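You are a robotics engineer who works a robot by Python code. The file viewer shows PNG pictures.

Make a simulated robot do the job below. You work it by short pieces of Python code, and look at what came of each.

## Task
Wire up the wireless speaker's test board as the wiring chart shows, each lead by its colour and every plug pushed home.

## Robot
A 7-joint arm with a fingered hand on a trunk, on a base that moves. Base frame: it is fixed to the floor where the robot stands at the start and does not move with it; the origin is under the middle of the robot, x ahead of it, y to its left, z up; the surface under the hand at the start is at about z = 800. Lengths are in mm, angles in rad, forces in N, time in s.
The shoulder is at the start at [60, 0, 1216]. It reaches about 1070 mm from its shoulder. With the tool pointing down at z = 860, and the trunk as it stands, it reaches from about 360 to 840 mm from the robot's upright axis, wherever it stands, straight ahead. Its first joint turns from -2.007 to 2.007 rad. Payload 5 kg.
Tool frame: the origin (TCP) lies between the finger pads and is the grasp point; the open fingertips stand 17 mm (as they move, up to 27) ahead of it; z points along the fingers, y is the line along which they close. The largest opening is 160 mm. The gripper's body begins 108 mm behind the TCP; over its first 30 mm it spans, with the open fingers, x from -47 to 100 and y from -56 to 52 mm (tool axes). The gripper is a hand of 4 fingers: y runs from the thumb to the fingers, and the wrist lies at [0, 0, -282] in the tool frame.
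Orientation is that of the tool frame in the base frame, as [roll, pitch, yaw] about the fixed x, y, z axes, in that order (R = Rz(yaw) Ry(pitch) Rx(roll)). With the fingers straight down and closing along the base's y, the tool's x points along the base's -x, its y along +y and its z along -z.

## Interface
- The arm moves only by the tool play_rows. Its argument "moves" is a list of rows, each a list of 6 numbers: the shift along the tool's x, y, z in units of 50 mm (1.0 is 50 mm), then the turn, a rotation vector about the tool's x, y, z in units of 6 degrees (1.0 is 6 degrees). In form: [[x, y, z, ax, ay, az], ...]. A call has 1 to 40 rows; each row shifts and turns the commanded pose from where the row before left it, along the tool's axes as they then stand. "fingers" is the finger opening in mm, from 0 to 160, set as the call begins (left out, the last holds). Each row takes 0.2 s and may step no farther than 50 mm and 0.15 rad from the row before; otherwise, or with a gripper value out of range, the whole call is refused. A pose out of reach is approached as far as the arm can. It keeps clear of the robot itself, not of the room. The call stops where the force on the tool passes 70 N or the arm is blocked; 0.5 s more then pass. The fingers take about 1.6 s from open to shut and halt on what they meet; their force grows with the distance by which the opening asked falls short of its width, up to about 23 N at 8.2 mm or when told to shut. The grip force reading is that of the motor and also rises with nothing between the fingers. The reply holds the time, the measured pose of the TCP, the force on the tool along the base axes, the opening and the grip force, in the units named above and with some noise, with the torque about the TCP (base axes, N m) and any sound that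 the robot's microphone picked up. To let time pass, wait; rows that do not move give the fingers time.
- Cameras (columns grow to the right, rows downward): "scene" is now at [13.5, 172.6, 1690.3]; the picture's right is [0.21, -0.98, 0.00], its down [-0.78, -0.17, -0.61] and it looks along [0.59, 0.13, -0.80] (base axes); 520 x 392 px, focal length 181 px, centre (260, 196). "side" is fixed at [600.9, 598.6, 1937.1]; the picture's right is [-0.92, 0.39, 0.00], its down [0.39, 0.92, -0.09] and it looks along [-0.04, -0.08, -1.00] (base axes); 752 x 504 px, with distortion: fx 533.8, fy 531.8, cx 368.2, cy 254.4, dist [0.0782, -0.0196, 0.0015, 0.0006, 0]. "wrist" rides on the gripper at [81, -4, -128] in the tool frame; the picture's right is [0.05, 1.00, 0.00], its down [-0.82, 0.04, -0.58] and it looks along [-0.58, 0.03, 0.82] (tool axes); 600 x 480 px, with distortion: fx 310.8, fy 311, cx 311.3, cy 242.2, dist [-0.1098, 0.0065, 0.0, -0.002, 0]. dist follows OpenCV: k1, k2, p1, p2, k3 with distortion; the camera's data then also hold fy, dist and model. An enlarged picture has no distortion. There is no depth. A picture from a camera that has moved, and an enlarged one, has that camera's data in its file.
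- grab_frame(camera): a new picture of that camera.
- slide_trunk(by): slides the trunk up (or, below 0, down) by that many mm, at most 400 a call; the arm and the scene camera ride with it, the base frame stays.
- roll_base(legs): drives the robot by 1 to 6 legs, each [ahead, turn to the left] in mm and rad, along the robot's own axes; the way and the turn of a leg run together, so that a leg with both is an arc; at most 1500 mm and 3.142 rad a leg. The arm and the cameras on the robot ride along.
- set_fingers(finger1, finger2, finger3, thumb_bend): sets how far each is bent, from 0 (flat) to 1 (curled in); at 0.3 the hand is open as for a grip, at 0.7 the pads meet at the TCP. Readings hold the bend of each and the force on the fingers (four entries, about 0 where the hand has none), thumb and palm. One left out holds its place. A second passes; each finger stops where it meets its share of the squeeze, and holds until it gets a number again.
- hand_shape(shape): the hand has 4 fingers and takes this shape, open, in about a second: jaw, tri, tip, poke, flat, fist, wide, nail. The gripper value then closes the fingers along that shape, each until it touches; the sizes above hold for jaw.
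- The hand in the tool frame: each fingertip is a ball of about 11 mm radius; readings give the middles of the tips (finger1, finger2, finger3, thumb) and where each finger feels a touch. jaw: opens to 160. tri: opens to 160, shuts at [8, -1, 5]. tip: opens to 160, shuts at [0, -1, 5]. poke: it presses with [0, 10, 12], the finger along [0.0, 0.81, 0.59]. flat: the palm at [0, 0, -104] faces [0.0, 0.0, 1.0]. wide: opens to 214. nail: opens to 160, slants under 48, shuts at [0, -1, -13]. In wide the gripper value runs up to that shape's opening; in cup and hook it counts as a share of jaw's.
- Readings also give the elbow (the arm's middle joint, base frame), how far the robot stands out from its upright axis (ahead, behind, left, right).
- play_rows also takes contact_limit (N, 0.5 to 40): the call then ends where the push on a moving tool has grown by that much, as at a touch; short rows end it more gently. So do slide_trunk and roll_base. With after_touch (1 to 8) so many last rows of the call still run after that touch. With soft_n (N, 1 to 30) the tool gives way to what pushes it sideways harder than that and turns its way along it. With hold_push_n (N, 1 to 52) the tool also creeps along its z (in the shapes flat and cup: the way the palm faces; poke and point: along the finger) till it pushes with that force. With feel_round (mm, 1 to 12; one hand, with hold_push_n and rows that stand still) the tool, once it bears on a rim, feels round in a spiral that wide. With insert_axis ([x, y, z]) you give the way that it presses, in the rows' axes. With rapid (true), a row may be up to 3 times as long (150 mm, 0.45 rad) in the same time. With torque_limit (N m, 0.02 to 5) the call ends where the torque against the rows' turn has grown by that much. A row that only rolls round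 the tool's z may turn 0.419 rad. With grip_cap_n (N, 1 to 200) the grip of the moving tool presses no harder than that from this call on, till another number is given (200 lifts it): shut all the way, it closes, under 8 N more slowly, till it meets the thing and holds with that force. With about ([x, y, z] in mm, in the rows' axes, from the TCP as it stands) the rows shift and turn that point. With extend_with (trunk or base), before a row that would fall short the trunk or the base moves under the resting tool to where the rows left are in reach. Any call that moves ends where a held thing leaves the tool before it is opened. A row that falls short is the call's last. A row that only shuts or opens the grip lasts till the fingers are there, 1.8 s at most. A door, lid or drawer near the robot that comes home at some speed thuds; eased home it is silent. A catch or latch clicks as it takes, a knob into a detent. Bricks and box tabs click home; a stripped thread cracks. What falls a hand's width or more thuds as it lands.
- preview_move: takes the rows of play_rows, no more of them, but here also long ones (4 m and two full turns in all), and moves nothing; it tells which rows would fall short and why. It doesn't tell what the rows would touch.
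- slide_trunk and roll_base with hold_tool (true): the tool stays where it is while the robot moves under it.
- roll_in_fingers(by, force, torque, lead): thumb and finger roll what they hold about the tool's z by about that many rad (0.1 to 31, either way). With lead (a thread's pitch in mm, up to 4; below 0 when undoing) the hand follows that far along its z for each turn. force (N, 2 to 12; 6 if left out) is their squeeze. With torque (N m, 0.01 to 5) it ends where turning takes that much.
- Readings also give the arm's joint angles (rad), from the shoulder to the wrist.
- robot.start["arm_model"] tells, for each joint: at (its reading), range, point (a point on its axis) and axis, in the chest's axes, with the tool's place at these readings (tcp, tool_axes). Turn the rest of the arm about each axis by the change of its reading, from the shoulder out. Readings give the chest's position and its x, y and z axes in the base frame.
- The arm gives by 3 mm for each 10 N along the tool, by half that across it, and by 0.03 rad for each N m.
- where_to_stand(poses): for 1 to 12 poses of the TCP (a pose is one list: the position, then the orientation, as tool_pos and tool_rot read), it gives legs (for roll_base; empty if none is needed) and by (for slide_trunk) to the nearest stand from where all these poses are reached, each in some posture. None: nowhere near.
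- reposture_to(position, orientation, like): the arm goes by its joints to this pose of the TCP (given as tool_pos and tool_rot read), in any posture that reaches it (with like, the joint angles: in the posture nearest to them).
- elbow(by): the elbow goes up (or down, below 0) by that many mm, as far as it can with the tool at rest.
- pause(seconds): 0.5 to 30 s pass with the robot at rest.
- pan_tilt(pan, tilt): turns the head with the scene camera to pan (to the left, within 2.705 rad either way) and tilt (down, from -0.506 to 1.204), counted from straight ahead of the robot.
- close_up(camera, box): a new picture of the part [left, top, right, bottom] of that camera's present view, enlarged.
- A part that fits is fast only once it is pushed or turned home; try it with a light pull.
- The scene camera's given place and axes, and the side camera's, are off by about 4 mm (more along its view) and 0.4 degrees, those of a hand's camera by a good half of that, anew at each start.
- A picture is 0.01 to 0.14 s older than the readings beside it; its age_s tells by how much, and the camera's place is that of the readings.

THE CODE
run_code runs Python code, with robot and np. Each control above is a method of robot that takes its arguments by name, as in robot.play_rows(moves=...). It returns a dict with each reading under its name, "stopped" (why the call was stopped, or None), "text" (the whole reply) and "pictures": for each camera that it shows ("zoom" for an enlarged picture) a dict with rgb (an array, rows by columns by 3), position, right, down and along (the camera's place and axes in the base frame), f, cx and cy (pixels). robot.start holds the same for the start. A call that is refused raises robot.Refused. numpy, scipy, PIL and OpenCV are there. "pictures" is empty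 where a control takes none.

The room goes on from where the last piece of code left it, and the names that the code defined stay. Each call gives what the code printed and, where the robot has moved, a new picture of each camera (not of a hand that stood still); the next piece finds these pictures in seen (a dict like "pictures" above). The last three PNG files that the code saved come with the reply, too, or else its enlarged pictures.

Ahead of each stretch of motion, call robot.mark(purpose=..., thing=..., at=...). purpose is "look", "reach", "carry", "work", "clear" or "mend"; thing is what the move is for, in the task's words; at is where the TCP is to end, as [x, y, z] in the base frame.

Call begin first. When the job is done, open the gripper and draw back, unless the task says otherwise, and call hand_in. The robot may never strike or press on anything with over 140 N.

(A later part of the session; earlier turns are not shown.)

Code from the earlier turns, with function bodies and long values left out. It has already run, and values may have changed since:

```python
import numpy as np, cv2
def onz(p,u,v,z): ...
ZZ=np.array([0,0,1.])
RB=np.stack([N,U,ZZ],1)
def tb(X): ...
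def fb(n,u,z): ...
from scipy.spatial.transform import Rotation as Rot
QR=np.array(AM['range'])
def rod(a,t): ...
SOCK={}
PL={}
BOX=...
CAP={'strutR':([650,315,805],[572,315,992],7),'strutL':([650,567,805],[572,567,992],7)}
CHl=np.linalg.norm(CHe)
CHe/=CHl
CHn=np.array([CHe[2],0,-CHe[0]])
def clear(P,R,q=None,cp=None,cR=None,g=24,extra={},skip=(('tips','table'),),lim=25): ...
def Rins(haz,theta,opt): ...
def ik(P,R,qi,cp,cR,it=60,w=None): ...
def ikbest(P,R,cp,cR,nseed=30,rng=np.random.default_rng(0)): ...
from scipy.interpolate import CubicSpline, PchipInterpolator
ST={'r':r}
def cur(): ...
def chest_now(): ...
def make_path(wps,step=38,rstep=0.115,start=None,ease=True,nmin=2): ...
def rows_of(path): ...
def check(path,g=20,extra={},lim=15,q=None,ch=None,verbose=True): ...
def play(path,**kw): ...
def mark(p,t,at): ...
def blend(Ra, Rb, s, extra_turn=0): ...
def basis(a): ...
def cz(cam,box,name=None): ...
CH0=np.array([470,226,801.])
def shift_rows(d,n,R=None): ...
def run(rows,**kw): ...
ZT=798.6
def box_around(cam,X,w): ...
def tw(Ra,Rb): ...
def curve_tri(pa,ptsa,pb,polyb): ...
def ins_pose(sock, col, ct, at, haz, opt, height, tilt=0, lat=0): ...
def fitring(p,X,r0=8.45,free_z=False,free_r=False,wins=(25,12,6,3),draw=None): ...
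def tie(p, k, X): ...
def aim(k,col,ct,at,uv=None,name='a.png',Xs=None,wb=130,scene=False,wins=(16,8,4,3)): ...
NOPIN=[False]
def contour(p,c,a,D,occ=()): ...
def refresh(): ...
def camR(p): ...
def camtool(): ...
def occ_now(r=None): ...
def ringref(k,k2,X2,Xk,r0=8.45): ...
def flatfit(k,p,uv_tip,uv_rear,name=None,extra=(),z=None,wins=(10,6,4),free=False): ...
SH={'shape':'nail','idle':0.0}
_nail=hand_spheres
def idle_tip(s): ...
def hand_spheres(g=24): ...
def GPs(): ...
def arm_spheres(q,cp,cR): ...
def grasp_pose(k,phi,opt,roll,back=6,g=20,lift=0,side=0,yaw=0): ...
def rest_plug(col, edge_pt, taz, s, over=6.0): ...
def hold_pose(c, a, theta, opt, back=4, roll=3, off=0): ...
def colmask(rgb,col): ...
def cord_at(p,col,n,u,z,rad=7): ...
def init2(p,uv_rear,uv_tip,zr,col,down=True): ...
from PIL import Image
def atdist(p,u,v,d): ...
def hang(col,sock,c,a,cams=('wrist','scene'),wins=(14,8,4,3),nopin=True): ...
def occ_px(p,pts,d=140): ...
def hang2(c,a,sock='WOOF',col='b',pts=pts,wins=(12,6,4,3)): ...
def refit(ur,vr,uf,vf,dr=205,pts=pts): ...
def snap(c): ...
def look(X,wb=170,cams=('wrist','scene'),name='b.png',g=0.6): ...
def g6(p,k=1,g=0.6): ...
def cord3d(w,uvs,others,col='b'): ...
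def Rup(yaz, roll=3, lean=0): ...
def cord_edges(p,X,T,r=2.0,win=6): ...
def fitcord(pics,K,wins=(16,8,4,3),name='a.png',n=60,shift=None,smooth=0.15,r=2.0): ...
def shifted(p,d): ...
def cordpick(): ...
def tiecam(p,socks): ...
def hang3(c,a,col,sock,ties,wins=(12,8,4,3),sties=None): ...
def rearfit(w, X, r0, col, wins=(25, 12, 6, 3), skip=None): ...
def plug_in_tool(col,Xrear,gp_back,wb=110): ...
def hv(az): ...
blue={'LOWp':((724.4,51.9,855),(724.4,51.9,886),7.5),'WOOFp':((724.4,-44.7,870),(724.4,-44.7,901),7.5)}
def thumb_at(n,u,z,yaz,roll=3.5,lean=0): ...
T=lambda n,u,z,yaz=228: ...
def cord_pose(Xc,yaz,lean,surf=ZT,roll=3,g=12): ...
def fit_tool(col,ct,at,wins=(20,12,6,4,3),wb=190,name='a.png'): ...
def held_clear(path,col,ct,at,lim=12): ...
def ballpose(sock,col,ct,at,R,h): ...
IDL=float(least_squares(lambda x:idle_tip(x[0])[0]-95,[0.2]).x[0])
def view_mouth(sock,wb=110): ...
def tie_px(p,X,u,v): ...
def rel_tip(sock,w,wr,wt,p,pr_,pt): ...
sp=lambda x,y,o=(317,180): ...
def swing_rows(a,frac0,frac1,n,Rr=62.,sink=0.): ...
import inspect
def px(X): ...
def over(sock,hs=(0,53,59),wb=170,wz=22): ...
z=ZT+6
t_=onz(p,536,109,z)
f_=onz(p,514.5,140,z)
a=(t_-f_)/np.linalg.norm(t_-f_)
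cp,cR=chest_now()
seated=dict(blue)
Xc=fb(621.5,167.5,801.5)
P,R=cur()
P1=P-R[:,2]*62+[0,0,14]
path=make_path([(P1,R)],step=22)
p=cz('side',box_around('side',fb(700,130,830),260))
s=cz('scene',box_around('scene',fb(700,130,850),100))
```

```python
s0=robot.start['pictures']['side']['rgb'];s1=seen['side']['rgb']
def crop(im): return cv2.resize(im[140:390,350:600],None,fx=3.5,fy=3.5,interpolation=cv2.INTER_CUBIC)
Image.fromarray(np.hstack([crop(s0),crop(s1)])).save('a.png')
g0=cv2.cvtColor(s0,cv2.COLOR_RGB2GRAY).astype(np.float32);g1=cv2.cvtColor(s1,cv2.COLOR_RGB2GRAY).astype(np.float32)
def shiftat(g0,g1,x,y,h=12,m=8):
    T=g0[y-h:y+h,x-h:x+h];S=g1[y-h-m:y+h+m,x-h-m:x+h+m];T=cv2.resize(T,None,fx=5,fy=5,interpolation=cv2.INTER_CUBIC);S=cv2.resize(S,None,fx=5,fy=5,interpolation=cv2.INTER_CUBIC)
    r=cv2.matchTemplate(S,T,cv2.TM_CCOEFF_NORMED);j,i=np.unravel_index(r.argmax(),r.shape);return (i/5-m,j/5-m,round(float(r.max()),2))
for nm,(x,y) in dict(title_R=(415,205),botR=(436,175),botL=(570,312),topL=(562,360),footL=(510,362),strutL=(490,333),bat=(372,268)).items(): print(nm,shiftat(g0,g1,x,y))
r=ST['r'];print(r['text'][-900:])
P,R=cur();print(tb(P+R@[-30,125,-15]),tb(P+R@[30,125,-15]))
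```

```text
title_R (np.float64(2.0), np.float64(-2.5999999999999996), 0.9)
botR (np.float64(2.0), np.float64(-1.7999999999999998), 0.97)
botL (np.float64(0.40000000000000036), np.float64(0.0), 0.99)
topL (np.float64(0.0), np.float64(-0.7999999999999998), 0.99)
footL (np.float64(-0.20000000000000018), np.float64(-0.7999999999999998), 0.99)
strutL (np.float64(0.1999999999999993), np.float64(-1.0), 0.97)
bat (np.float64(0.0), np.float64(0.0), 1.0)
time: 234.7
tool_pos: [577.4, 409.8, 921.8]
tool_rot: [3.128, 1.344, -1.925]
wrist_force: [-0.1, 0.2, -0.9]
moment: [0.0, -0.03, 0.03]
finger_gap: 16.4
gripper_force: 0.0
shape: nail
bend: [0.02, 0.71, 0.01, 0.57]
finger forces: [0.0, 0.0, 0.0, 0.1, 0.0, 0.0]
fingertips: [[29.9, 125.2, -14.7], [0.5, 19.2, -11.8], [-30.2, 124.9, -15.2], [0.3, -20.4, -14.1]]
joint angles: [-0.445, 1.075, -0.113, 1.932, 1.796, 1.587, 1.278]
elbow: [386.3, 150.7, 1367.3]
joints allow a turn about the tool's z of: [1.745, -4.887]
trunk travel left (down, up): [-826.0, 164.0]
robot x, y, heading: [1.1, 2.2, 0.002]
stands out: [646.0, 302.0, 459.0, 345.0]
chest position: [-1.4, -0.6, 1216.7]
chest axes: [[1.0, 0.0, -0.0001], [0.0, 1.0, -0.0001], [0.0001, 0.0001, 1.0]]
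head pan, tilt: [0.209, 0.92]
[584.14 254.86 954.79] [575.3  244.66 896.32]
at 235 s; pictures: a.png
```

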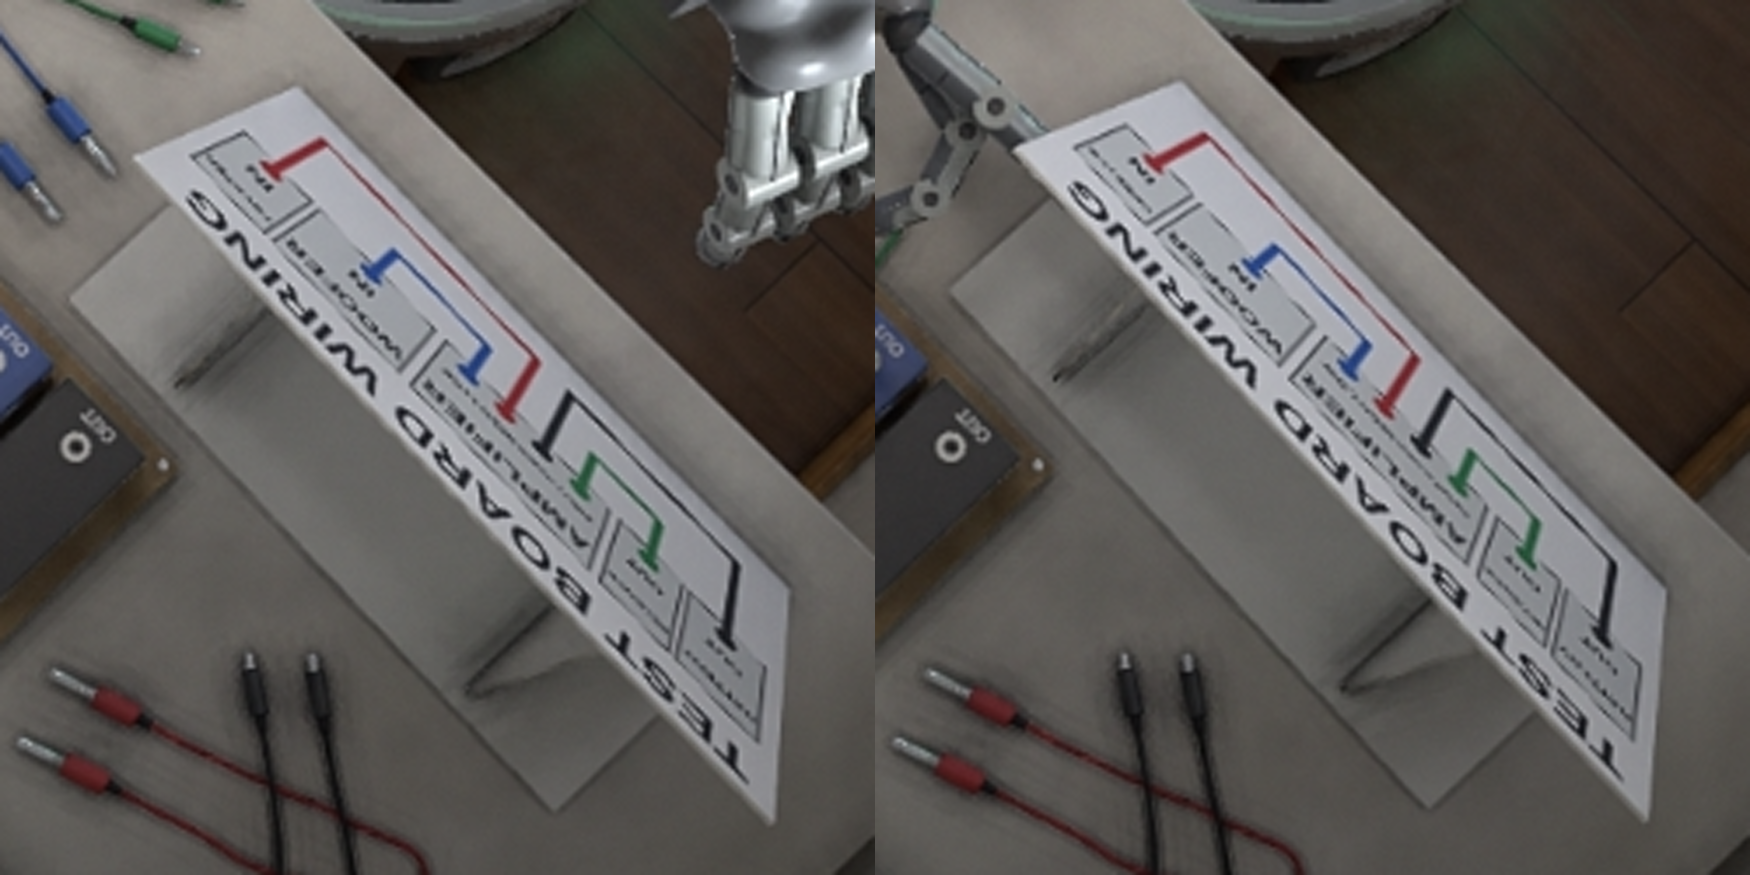

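```python
print(CH0,CHe,CHn,CHl)
def sd_env(Sp,extra={}):
    X=Sp[:,:3]@RB;r=Sp[:,3];out={}
    for k,(lo,hi) in BOX.items():
        q=np.maximum(np.array(lo)-X,X-np.array(hi));out[k]=(np.linalg.norm(np.maximum(q,0),axis=1)+np.minimum(q.max(1),0)-r).min()
    for k,(a,b,rr) in {**CAP,**extra}.items():
        a=np.array(a,float);b=np.array(b,float);s=np.clip((X-a)@(b-a)/((b-a)@(b-a)),0,1);out[k]=(np.linalg.norm(X-a-s[:,None]*(b-a),axis=1)-rr-r).min()
    nb=CHn*np.sign(CHn[0])
    L=np.stack([(X-CH0)@CHe,X[:,1]-230,(X-CH0)@nb],1);q=np.maximum(np.array([0,-5,-9])-L,L-np.array([CHl,422,11.5]))
    out['chart']=(np.linalg.norm(np.maximum(q,0),axis=1)+np.minimum(q.max(1),0)-r).min()
    return out
seated['g1']=((724.4,226.8,880),(760,228,925),3);seated['g2']=((760,228,925),(830,205,880),3)
SH['idle']=0;Xc=fb(621.5,167.5,801.5)
for yaz,lean,roll in [(100,-10,4.5),(104,-10,4.5),(108,-10,4.5)]:
    P,R=cord_pose(Xc,yaz,lean,roll=roll);q,e=ik(P,R,[-0.59,1.18,0.09,1.21,-0.35,1.21,-2.01],cp,cR)
    print(yaz,q,clear(P,R,q,cp,cR,g=13,extra=seated,lim=16))
Pk,Rk=cord_pose(Xc,102,-10,roll=4.5)
P0,R0=cur()
def spin_path(pts,Ra,Rb,turn,step=40,rstep=0.2):
    # pts: (s of orientation, TCP) ; orientation by swing and long twist
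    S=np.array([p_[0] for p_ in pts]);X=np.array([p_[1] for p_ in pts]);tot=1e-6+sum((Rot.from_matrix(blend(Ra,Rb,(i+1)/20,turn))*Rot.from_matrix(blend(Ra,Rb,i/20,turn)).inv()).magnitude() for i in range(20))
    d=np.r_[0,np.cumsum(np.hypot(np.linalg.norm(np.diff(X,axis=0),axis=1)/step,np.diff(S)*tot/rstep))]
    f=PchipInterpolator(d,np.c_[S,X@RB]);n=int(np.ceil(d[-1]))+2
    v=np.minimum(1,np.minimum(np.arange(1,n+1),np.arange(n,0,-1))/3.0);x=np.r_[0,np.cumsum(v)/v.sum()*d[-1]]
    return [(fb(*y[1:]),blend(Ra,Rb,y[0],turn)) for y in f(x)]
for turn in(-1,0,1): print(turn,tb(blend(R0,Rk,0.25,turn)[:,1]))
pts=[(0,P0),(0.01,fb(712,135,958)),(0.12,fb(680,85,985)),(0.5,fb(640,60,985)),(0.8,fb(630,75,965)),(0.97,fb(630,130,885)),(1,Pk+[0,0,35])]
path=spin_path(pts,R0,Rk,-1);q=check(path,g=16,extra=seated,lim=22)
print(max(np.linalg.norm(r_[3:])*np.radians(6) for r_ in np.array(rows_of(path))))
```

```text
[470. 226. 801.] [0.49 0.   0.87] [ 0.87  0.   -0.49] 309.46728421595714
100 [-0.59  1.1   0.08  1.35 -0.23  1.   -1.77] [(2.2, 'dist', 'table'), (3.1, 'knuck', 'table'), (4.4, 'pinch', 'table'), (5.4, 'f3', 'cbase'), (5.8, 'f3', 'sR0'), (5.8, 'wrist', 'chart'), (9.8, 'f3', 'table'), (11.6, 'f1', 'sR2'), (13.5, 'f3', 'sR1'), (14.7, 'knuck', 'cbase'), (15.8, 'f1', 'cbase')]
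104 [-0.59  1.11  0.08  1.35 -0.26  1.01 -1.82] [(2.2, 'dist', 'table'), (3.1, 'knuck', 'table'), (3.2, 'wrist', 'chart'), (4.4, 'pinch', 'table'), (5.4, 'f3', 'cbase'), (6.1, 'f3', 'sR1'), (9.8, 'f3', 'table'), (12.2, 'f3', 'sR0'), (14.3, 'f1', 'sR2'), (14.7, 'knuck', 'cbase'), (15.8, 'f1', 'cbase')]
108 [-0.59  1.11  0.09  1.34 -0.28  1.02 -1.88] [(0.5, 'wrist', 'chart'), (1.0, 'f3', 'sR1'), (2.2, 'dist', 'table'), (3.1, 'knuck', 'table'), (4.4, 'pinch', 'table'), (5.4, 'f3', 'cbase'), (9.8, 'f3', 'table'), (14.8, 'knuck', 'cbase'), (15.8, 'f1', 'cbase')]
-1 [-0.5  -0.3  -0.81]
0 [-0.71  0.67  0.19]
1 [0.5  0.3  0.81]
rows 34 q end [-0.71  1.04 -0.1   1.38 -0.06  1.06 -1.94] 
 near: [(-7.8, 12, ('f1', 'bl2')), (-6.0, 14, ('f3', 'bl2')), (0.2, 0, ('f3', 'chart')), (0.3, 34, ('f3', 'sR0')), (5.0, 4, ('cam', 'bl2')), (12.4, 34, ('f1', 'sR2')), (14.8, 34, ('f3', 'sR1')), (16.5, 34, ('wrist', 'chart')), (17.5, 34, ('palm', 'chart')), (20.9, 2, ('palm', 'bl2')), (21.5, 0, ('f1', 'chart'))]
0.21019193989483717
at 235 s; pictures: none, as the robot has not moved
```

```python
p,s=ST['pics']
for uv in((1195,767),(1193,762),(1200,769),(1022,620)): print(tb(onz(p,uv[0]/2,uv[1]/2,803)))
def blend2(Ra,Rb,s1,s2,extra_turn=0):
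    ax=np.cross(Ra[:,2],Rb[:,2]);an=np.arctan2(np.linalg.norm(ax),Ra[:,2]@Rb[:,2]);ax=ax/np.linalg.norm(ax) if an>1e-6 else ZZ
    D=(rod(ax,an)@Ra).T@Rb;tw=np.arctan2(D[1,0],D[0,0])+2*np.pi*extra_turn
    return rod(ax,an*s1)@Ra@rod(ZZ,tw*s2)
def spin_path(pts,Ra,Rb,turn,step=40,rstep=0.2):
    Y=np.array([np.r_[a,b,X@RB] for a,b,X in pts]);ax=np.arccos(np.clip(Ra[:,2]@Rb[:,2],-1,1))
    tot=sum((Rot.from_matrix(blend2(Ra,Rb,1,(i+1)/20,turn))*Rot.from_matrix(blend2(Ra,Rb,1,i/20,turn)).inv()).magnitude() for i in range(20))
    dY=np.diff(Y,axis=0)*np.r_[ax/rstep,tot/rstep,[1/step]*3];d=np.r_[0,np.cumsum(np.linalg.norm(dY,axis=1))]
    f=PchipInterpolator(d,Y);n=int(np.ceil(d[-1]))+2
    v=np.minimum(1,np.minimum(np.arange(1,n+1),np.arange(n,0,-1))/3.0);x=np.r_[0,np.cumsum(v)/v.sum()*d[-1]]
    return [(fb(*y[2:]),blend2(Ra,Rb,y[0],y[1],turn)) for y in f(x)]
Pk,Rk=cord_pose(Xc,100,-13,roll=5.5)
pts=[(0,0,P0),(0.02,0.01,fb(712,137,960)),(0.35,0.10,fb(690,90,990)),(0.75,0.3,fb(655,70,990)),(0.95,0.55,fb(635,65,985)),(1,0.8,fb(628,75,960)),(1,0.98,fb(626,128,885)),(1,1,Pk+fb(0,-5,32))]
path=spin_path(pts,R0,Rk,-1);q=check(path,g=16,extra=seated,lim=25)
rows=rows_of(path);print(max(np.linalg.norm(r_[3:])*np.radians(6) for r_ in np.array(rows)))
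print(robot.preview_move(moves=rows)['text'])
q,e=ik(Pk,Rk,q,cp,cR);print(clear(Pk,Rk,q,cp,cR,g=13,extra=seated,lim=16))
```

```text
[647.31 311.24 803.  ]
[646.55 309.39 803.  ]
[646.49 313.05 803.  ]
[655.44 227.37 803.  ]
rows 35 q end [-0.43  1.1   0.32  1.32 -0.52  1.15 -1.69] 
 near: [(0.2, 0, ('f3', 'chart')), (4.7, 35, ('f3', 'sR0')), (11.4, 3, ('cam', 'bl2')), (16.6, 35, ('f1', 'sR2')), (21.3, 35, ('f3', 'sR1')), (21.5, 0, ('f1', 'chart')), (22.8, 2, ('palm', 'bl2')), (24.0, 35, ('f1', 'sR1'))]
0.21725178894005873
every row is in reach
fingertips at the last pose, as now bent (base frame): [[438.0, 464.0, 865.0], [516.0, 389.0, 845.0], [488.0, 495.0, 852.0], [537.0, 355.0, 843.0]]
[(1.9, 'dist', 'table'), (2.1, 'knuck', 'table'), (3.7, 'pinch', 'table'), (5.5, 'f3', 'sR0'), (6.1, 'f3', 'cbase'), (10.5, 'f3', 'table'), (12.2, 'f1', 'sR2'), (13.9, 'f3', 'sR1'), (15.1, 'knuck', 'cbase'), (15.3, 'wrist', 'chart')]
at 235 s; pictures: scene, wrist, side
```

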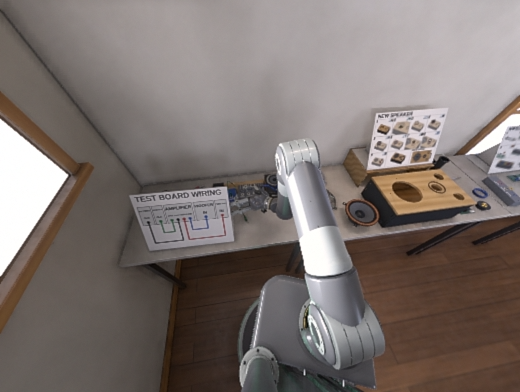

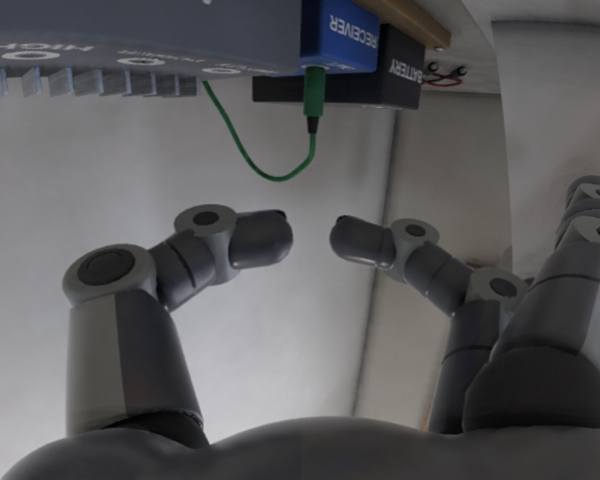

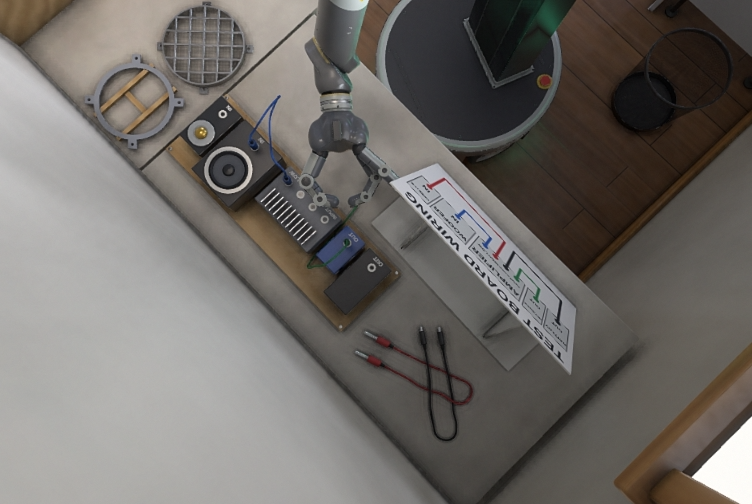

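```python
CAP['sR0']=([647,311,803],[571,311,990],4)
for i in range(1,5): a_,b_,r_=CAP['sR%d'%i];CAP['sR%d'%i]=([a_[0]-5,311,803],[571,311,990],4)
pts[-1]=(1,1,Pk+fb(0,-6,30))
path=spin_path(pts,R0,Rk,-1);q=check(path,g=16,extra=seated,lim=15)
mark('reach','second green plug',Pk)
r=play(path,rapid=True,fingers=15)
p=cz('side',box_around('side',fb(610,165,805),110));w=cz('wrist',box_around('wrist',fb(605,163,804),260))
Image.fromarray(g6(p,2)).save('a.png');Image.fromarray(g6(w,2)).save('b.png');ST['pics']=[p,w]
```

```text
rows 35 q end [-0.43  1.1   0.32  1.32 -0.52  1.14 -1.69] 
 near: [(0.2, 0, ('f3', 'chart')), (6.4, 35, ('f3', 'sR0')), (11.4, 3, ('cam', 'bl2'))]
t 242.2 stop None | pos [620.82 163.35 832.1 ] F [-0.15  0.16 -0.2 ] M [-0.03, -0.01, -0.03] gap 16.4 gf 0.1 [0.1, 0.0, 0.1, 0.1, 0.0, 0.0]
  tips [[29.9, 125.2, -14.7], [0.5, 19.2, -11.8], [-30.2, 124.9, -15.2], [0.3, -20.4, -14.1]] q [-0.429, 1.098, 0.309, 1.325, -0.51, 1.143, -1.698] chest z 1214.9
   ["joints allow a turn about the tool's z of: [5.934, -1.571]"]
  err [0.29 0.22 1.69] [ 0.12 -0.02  0.45]
at 242 s; pictures: scene, wrist, side, a.png, b.png
```

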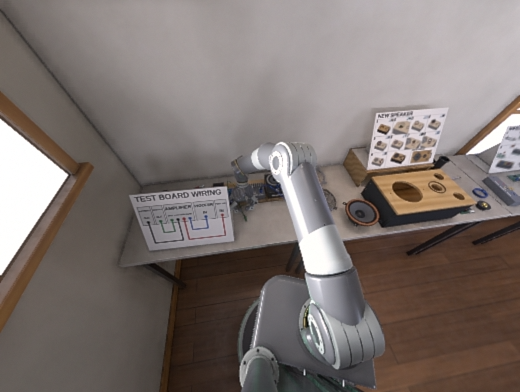

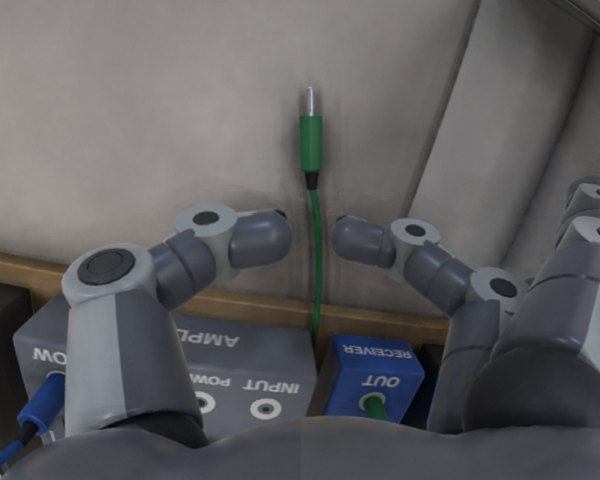

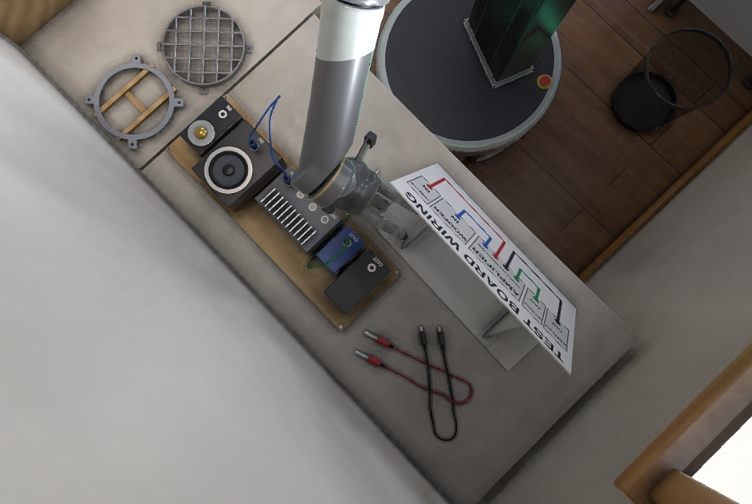

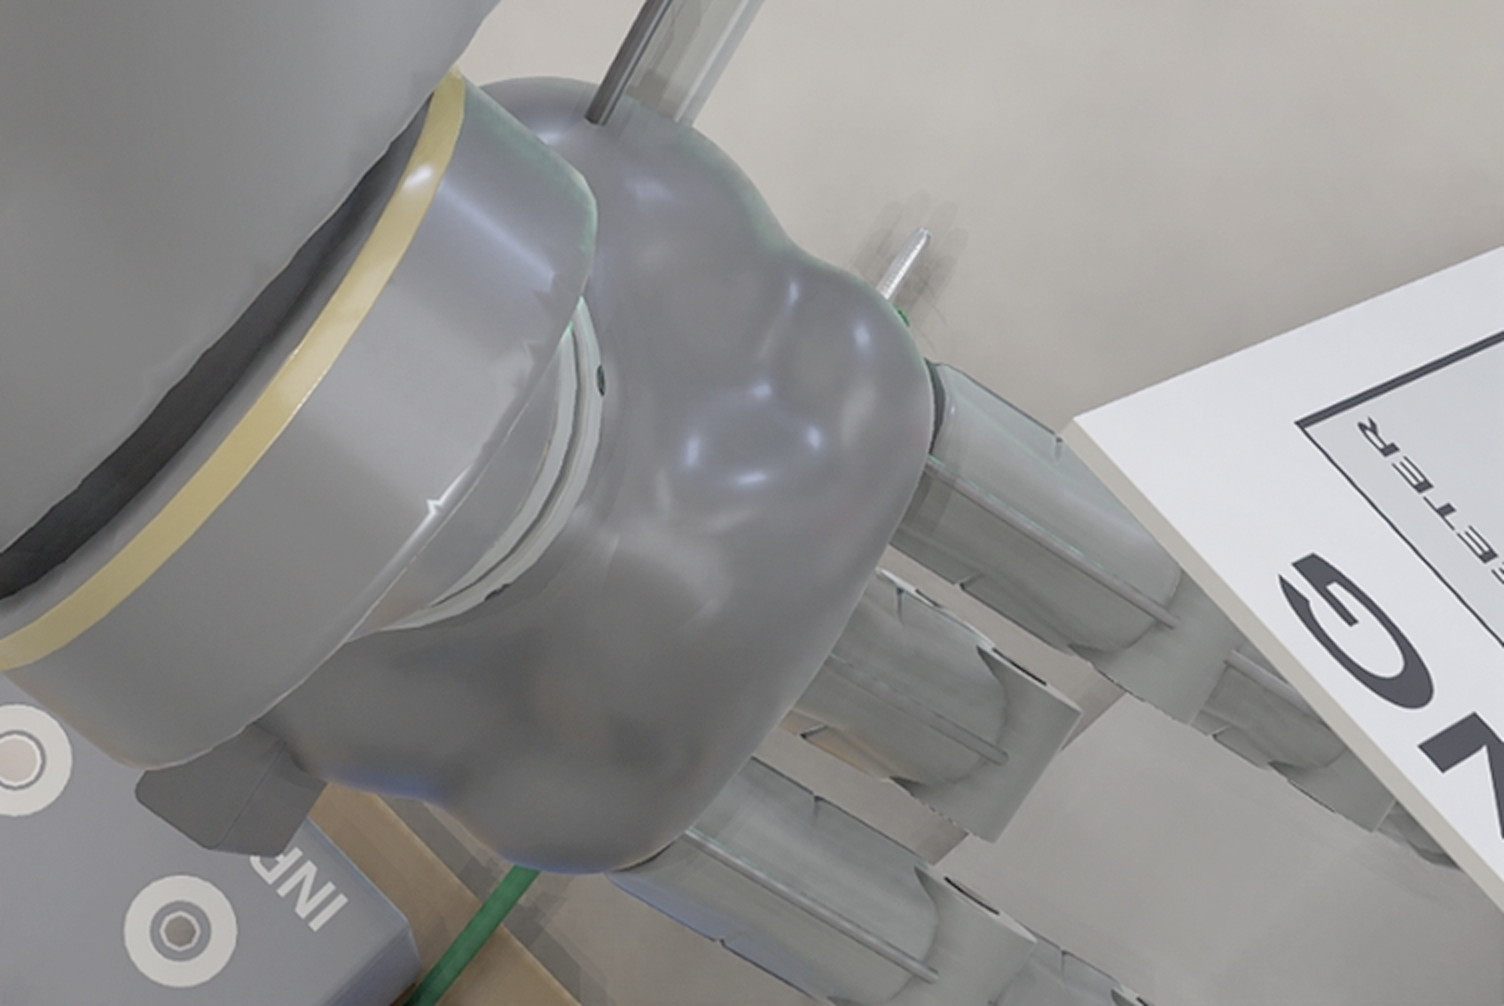

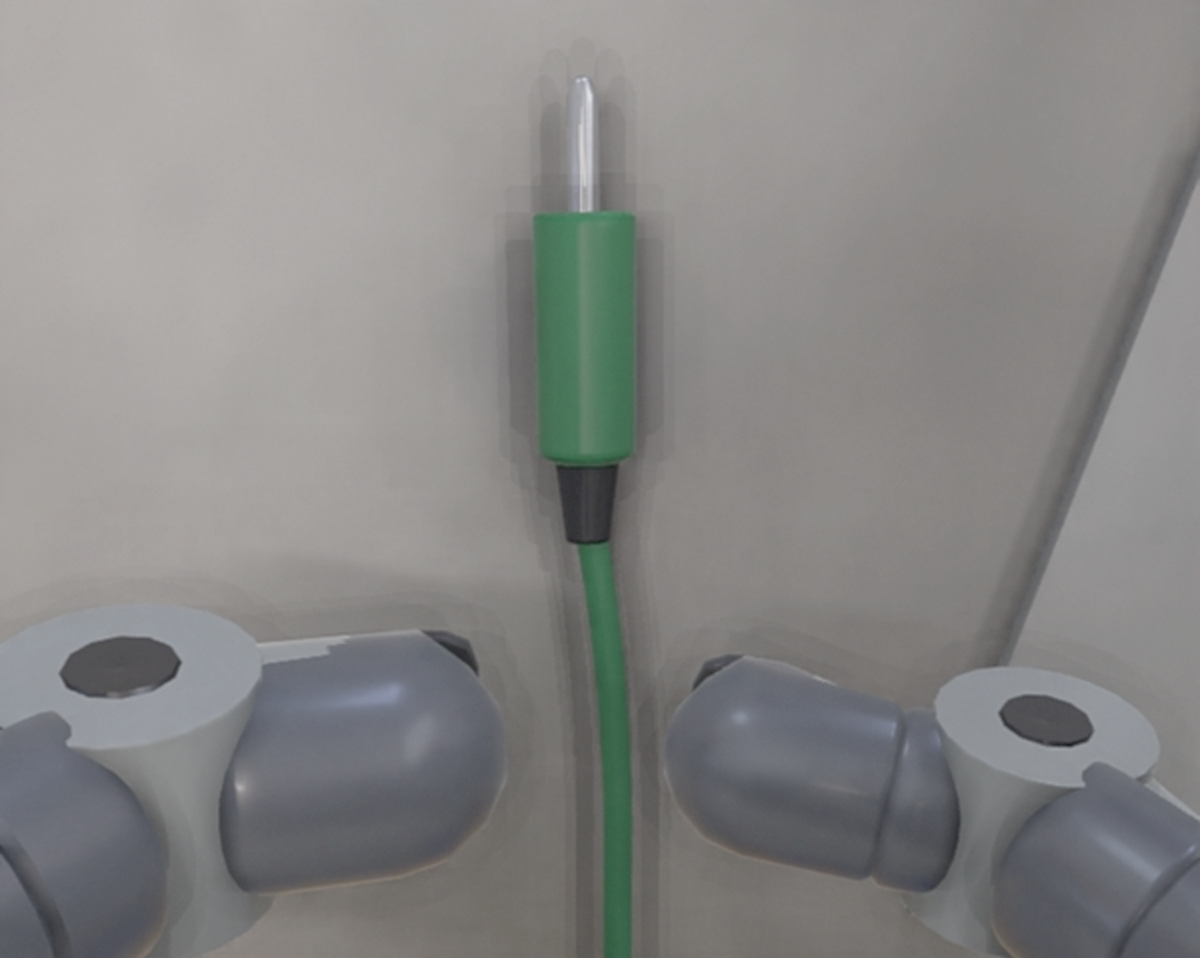

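```python
p,w=ST['pics'];NOPIN[0]=False
flatfit('g2',w,(291.5,38.5),(293.5,231),name='a.png',free=True)
c,t=PL['g2']['c'],PL['g2']['t'];Pc,Rc=camtool();P,R=cur();print('camtool-tool',tb(Pc-P))
zc=c[2]-0.5
for uv in((297,275),(301,300),(305,325),(308,370)): X=onz(w,*uv,zc);print(tb(X),(c-24*t-X)@t,Rc.T@(X-Pc))
```

```text
fit c [586.67 157.14 803.8 ] a [-0.96, -0.26, 0.099] r 5.95 n 78 med res 0.23 shift 
g2 az 195
camtool-tool [ 1.17 -0.83  0.74]
[611.73 164.44 803.3 ] 2.0154439300684954 [ 2.8   0.82 31.19]
[617.95 167.02 803.3 ] 8.662204113550242 [-3.64  2.24 29.85]
[624.36 169.68 803.3 ] 15.516690721149098 [-10.29   3.7   28.46]
[636.65 173.56 803.3 ] 28.327145026827786 [-22.78   5.3   25.74]
at 242 s; pictures: a.png
```

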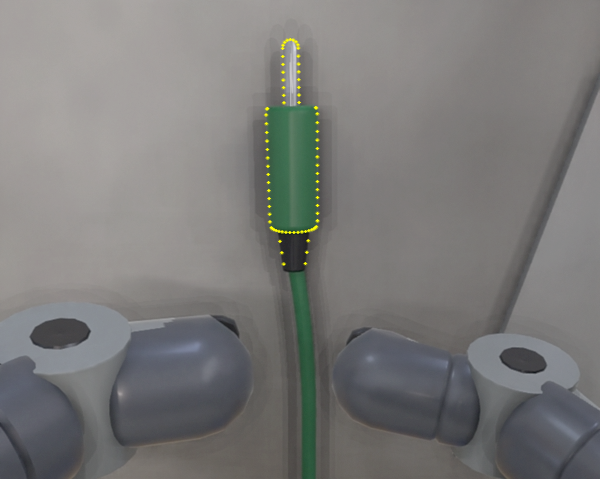

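```python
Pk,Rk=cord_pose(fb(620.6,167.6,802),100,-13,roll=5.5);Pc,Rc=camtool();P,R=cur()
d=Pk-(Pc+P)/2;print(tb(d))
dh=d*[1,1,0]
rows=shift_rows(dh*0.5+[0,0,-8],1)+shift_rows(dh*0.5+[0,0,-10],1)+shift_rows([0,0,d[2]+18+4],2)+shift_rows([0,0,-8],5)
r=run(rows,contact_limit=3,fingers=13)
w=cz('wrist',box_around('wrist',fb(612,165,804),220));Image.fromarray(g6(w,2)).save('b.png')
```

```text
[ -1.77   6.3  -32.06]
t 244.4 stop stopped in row 7: the force on the tool changed by as much as was asked; the commanded pose now lies on the row's line, as far along as the tool got | pos [618.8  168.49 801.  ] F [ 0.75 -0.28  1.6 ] M [-0.03, 0.01, -0.03] gap 12.5 gf 0.0 [0.0, 0.0, 0.0, 0.0, 1.8, 0.1]
  tips [[29.3, 121.7, -12.2], [0.5, 16.3, -11.5], [-30.4, 121.2, -10.7], [-0.1, -18.6, -14.2]] q [-0.445, 1.155, 0.304, 1.299, -0.508, 1.103, -1.676] chest z 1214.9
   ['touch: [-, -, -, [-8.0, -19.2, -2.9]]', "joints allow a turn about the tool's z of: [5.76, -1.571]", "stopped in row 7: the force on the tool changed by as much as was asked; the commanded pose now lies on the row's line, as far along as the tool got"]
at 244 s; pictures: scene, wrist, side, b.png
```

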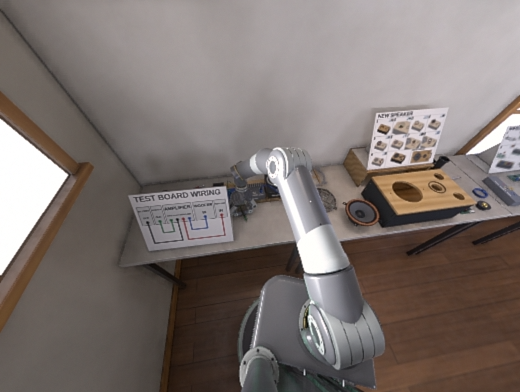

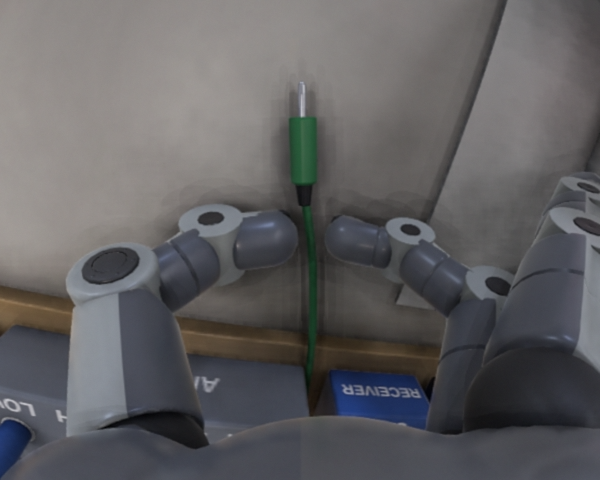

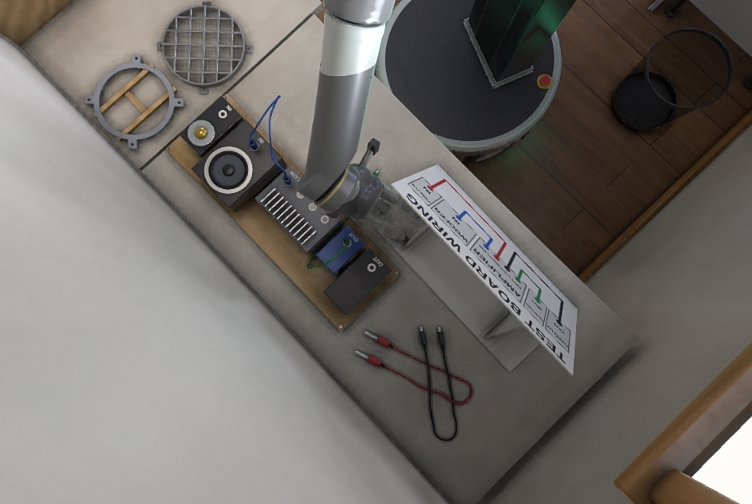

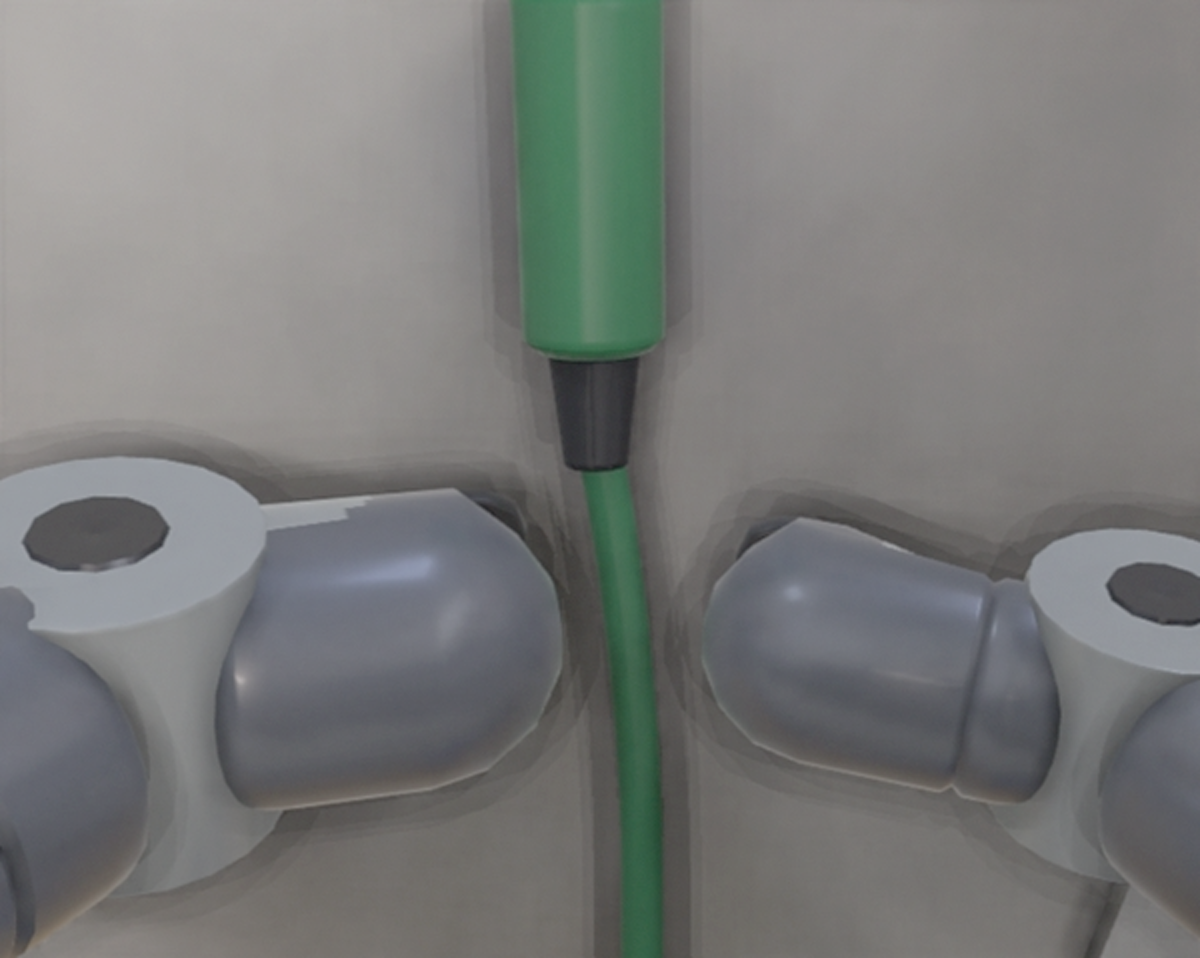

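```python
r=cordpick();SH['idle']=IDL
Pc,Rc=camtool()
ct,at=fit_tool('g',np.array([35,-1.5,3.]),np.array([0.98,0,0.2]))
```

```text
t 245.5 stop None | pos [620.3  169.63 801.9 ] F [ 0.53 -1.16  5.5 ] M [-0.01, -0.09, -0.03] gap 0.0 gf 5.2 [0.0, 0.1, 0.0, 0.0, 5.6, 0.0]
  tips [[30.1, 120.3, -12.1], [0.2, 7.6, -10.0], [-30.4, 121.2, -10.7], [1.0, -12.3, -12.9]] q [-0.443, 1.154, 0.304, 1.302, -0.508, 1.101, -1.672] chest z 1215.1
   ['touch: [-, -, -, [-8.4, -13.1, -1.2]]', "joints allow a turn about the tool's z of: [5.76, -1.571]"]
t 247.5 stop None | pos [619.05 168.6  824.2 ] F [-1.16  0.33 -0.7 ] M [-0.01, -0.04, -0.01] gap 0.0 gf 7.0 [0.1, 0.0, 0.0, 0.0, 0.1, 0.1]
  tips [[29.7, 95.8, 4.2], [0.2, 7.6, -10.0], [-30.6, 95.0, 4.4], [1.0, -12.3, -12.9]] q [-0.438, 1.112, 0.311, 1.321, -0.51, 1.129, -1.682] chest z 1214.9
   ["joints allow a turn about the tool's z of: [5.934, -1.571]"]
fit c [586.1  164.42 818.47] a [-0.912, -0.076, -0.402] r 5.95 n 78 med res 0.19 shift 
in tool c [31.31 -0.96 14.43] a [0.796, 0.048, 0.603] theta 52.9 sleeve end [12.21 -2.1  -0.04] lean from down 66.3
at 247 s; pictures: scene, wrist, side, a.png
```

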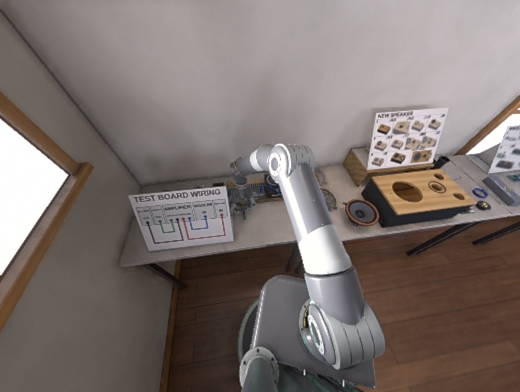

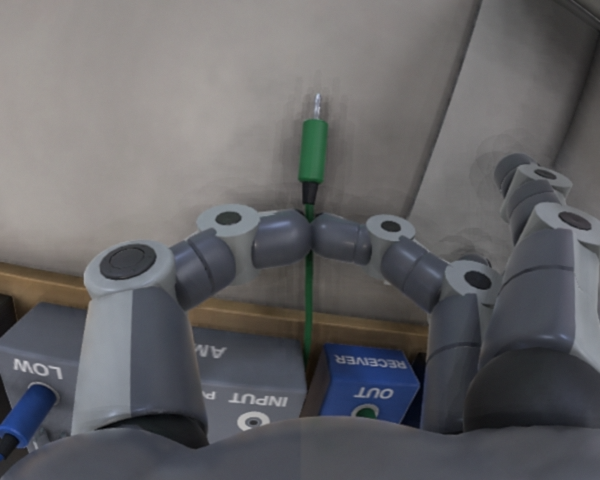

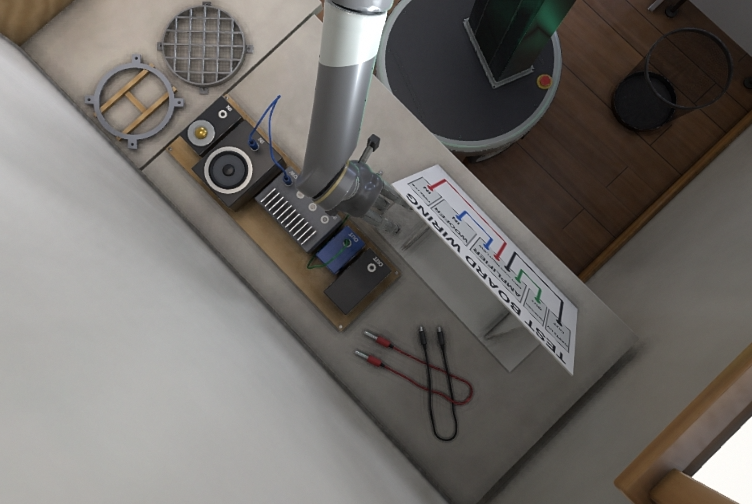

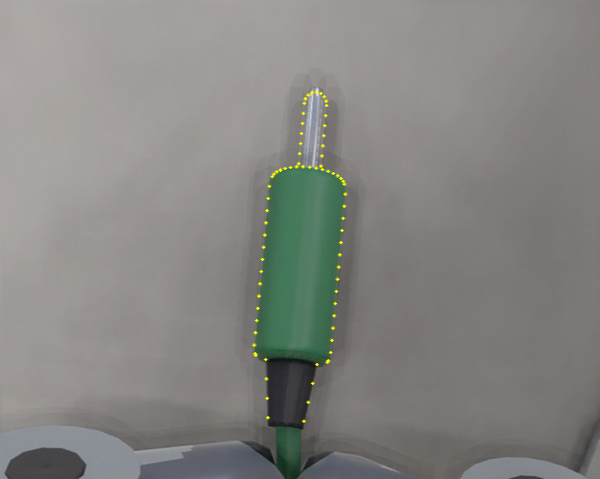

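```python
P0,R0=cur();R1=Rins(214,68,'P');P1=SOCK['INPUT']+[0,0,52+15]-R1@np.array([12,-2,0.]);print(tb(P1))
pts=[(0,0,P0),(0.12,0.15,fb(632,158,868)),(0.55,0.6,fb(668,150,922)),(0.92,0.95,fb(708,156,938)),(1,1,P1)]
path=spin_path(pts,R0,R1,0,step=25,rstep=0.10);q=check(path,g=0,extra=seated,lim=25)
held_clear(path,'g',ct,at);held_clear(path,'g',np.array([35,-1.5,5.]),np.array([0.97,0,0.24]))
rows=rows_of(path);print(robot.preview_move(moves=rows)['text'])
q=np.array(ST['r']['joint angles'])
for P,R in path: q,e=ik(P,R,q,cp,cR,30);print(q,end=' ')
```

```text
[727.09 164.71 932.93]
rows 19 q end [ 0.13  1.1   0.64  2.   -0.31 -0.85 -1.79] 
 near: [(7.5, 0, ('f3', 'cbase')), (11.8, 5, ('f1', 'chart')), (11.9, 0, ('f3', 'table')), (19.4, 0, ('wrist', 'chart')), (20.9, 0, ('f1', 'cbase'))]
 plug near: {'table': (6.2, 0)}
 plug near: {}
every row is in reach
fingertips at the last pose, as now bent (base frame): [[539.0, 460.0, 904.0], [609.0, 408.0, 937.0], [553.0, 478.0, 959.0], [624.0, 394.0, 938.0]]
[-0.44  1.11  0.31  1.32 -0.51  1.13 -1.69] [-0.42  1.09  0.32  1.34 -0.51  1.11 -1.69] [-0.4   1.05  0.33  1.39 -0.49  1.06 -1.7 ] [-0.36  1.    0.36  1.45 -0.48  0.99 -1.71] [-0.32  0.95  0.39  1.52 -0.45  0.89 -1.71] [-0.27  0.91  0.42  1.59 -0.43  0.79 -1.72] [-0.22  0.88  0.45  1.65 -0.41  0.67 -1.73] [-0.17  0.85  0.48  1.72 -0.38  0.55 -1.74] [-0.12  0.83  0.52  1.79 -0.36  0.42 -1.74] [-0.07  0.82  0.56  1.84 -0.34  0.29 -1.75] [-0.02  0.82  0.59  1.9  -0.33  0.16 -1.75] [ 0.03  0.83  0.61  1.94 -0.33  0.03 -1.76] [ 0.06  0.84  0.63  1.98 -0.33 -0.11 -1.75] [ 0.09  0.86  0.64  2.01 -0.32 -0.25 -1.75] [ 0.11  0.89  0.64  2.04 -0.32 -0.39 -1.75] [ 0.12  0.93  0.64  2.05 -0.31 -0.52 -1.76] [ 0.13  0.97  0.64  2.05 -0.31 -0.65 -1.77] [ 0.13  1.03  0.64  2.03 -0.31 -0.76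 -1.78] [ 0.13  1.08  0.64  2.01 -0.31 -0.82 -1.79] [ 0.12  1.1   0.64  1.99 -0.31 -0.85 -1.79]
at 247 s; pictures: scene, wrist, side
```

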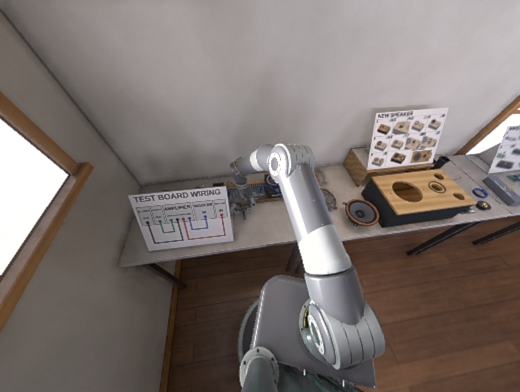

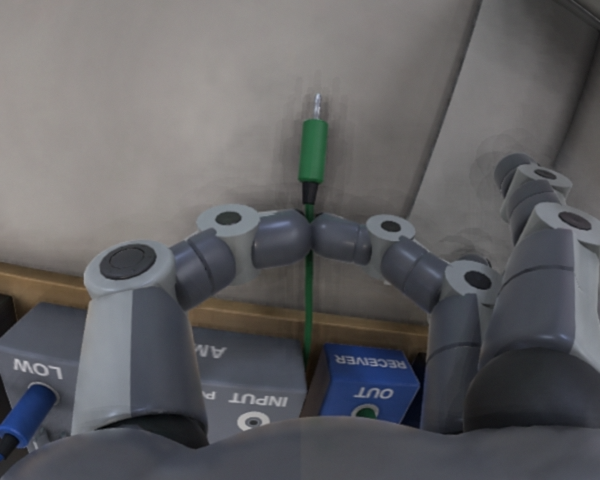

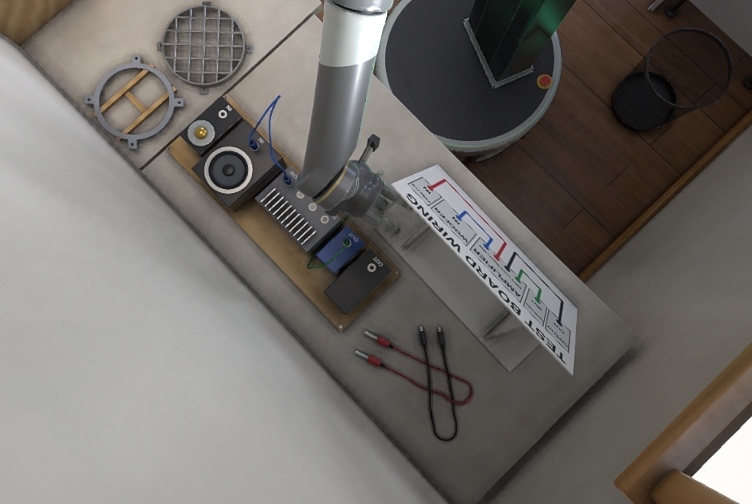

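```python
mark('carry','green plug to amplifier INPUT',P1)
r=play(path,grip_cap_n=14)
ct,at=fit_tool('g',np.array([34.5,-1.5,8.]),np.array([0.94,0.02,0.34]))
print('a',tb(camtool()[1]@at))
over('INPUT',(0,67,78),wb=200,wz=30)
```

```text
t 252.1 stop None | pos [726.58 165.88 933.  ] F [ 0.1  -0.57  0.3 ] M [-0.03, -0.01, 0.0] gap 0.0 gf 6.8 [0.0, 0.0, 0.0, 0.0, 0.0, 0.0]
  tips [[30.0, 93.8, 4.2], [0.2, 7.6, -10.0], [-30.2, 94.3, 4.2], [1.0, -12.3, -12.9]] q [0.11, 1.093, 0.621, 1.997, -0.305, -0.867, -1.772] chest z 1215.7
   ["joints allow a turn about the tool's z of: [2.967, -3.316]"]
  err [-0.52  1.17  0.07] [-0.06 -0.05 -0.16]
fit c [722.86 161.96 897.72] a [0.103, 0.036, -0.994] r 5.95 n 63 med res 0.72 shift 
in tool c [33.45 -0.57  9.21] a [0.882, -0.026, 0.47] theta 61.9 sleeve end [12.27  0.05 -2.08] lean from down 6.3
a [ 0.1   0.04 -0.99]
0 [507.47 528.74]
67 [346.87 236.21]
78 [318.49 184.51]
at 252 s; pictures: scene, wrist, side, a.png, b.png
```

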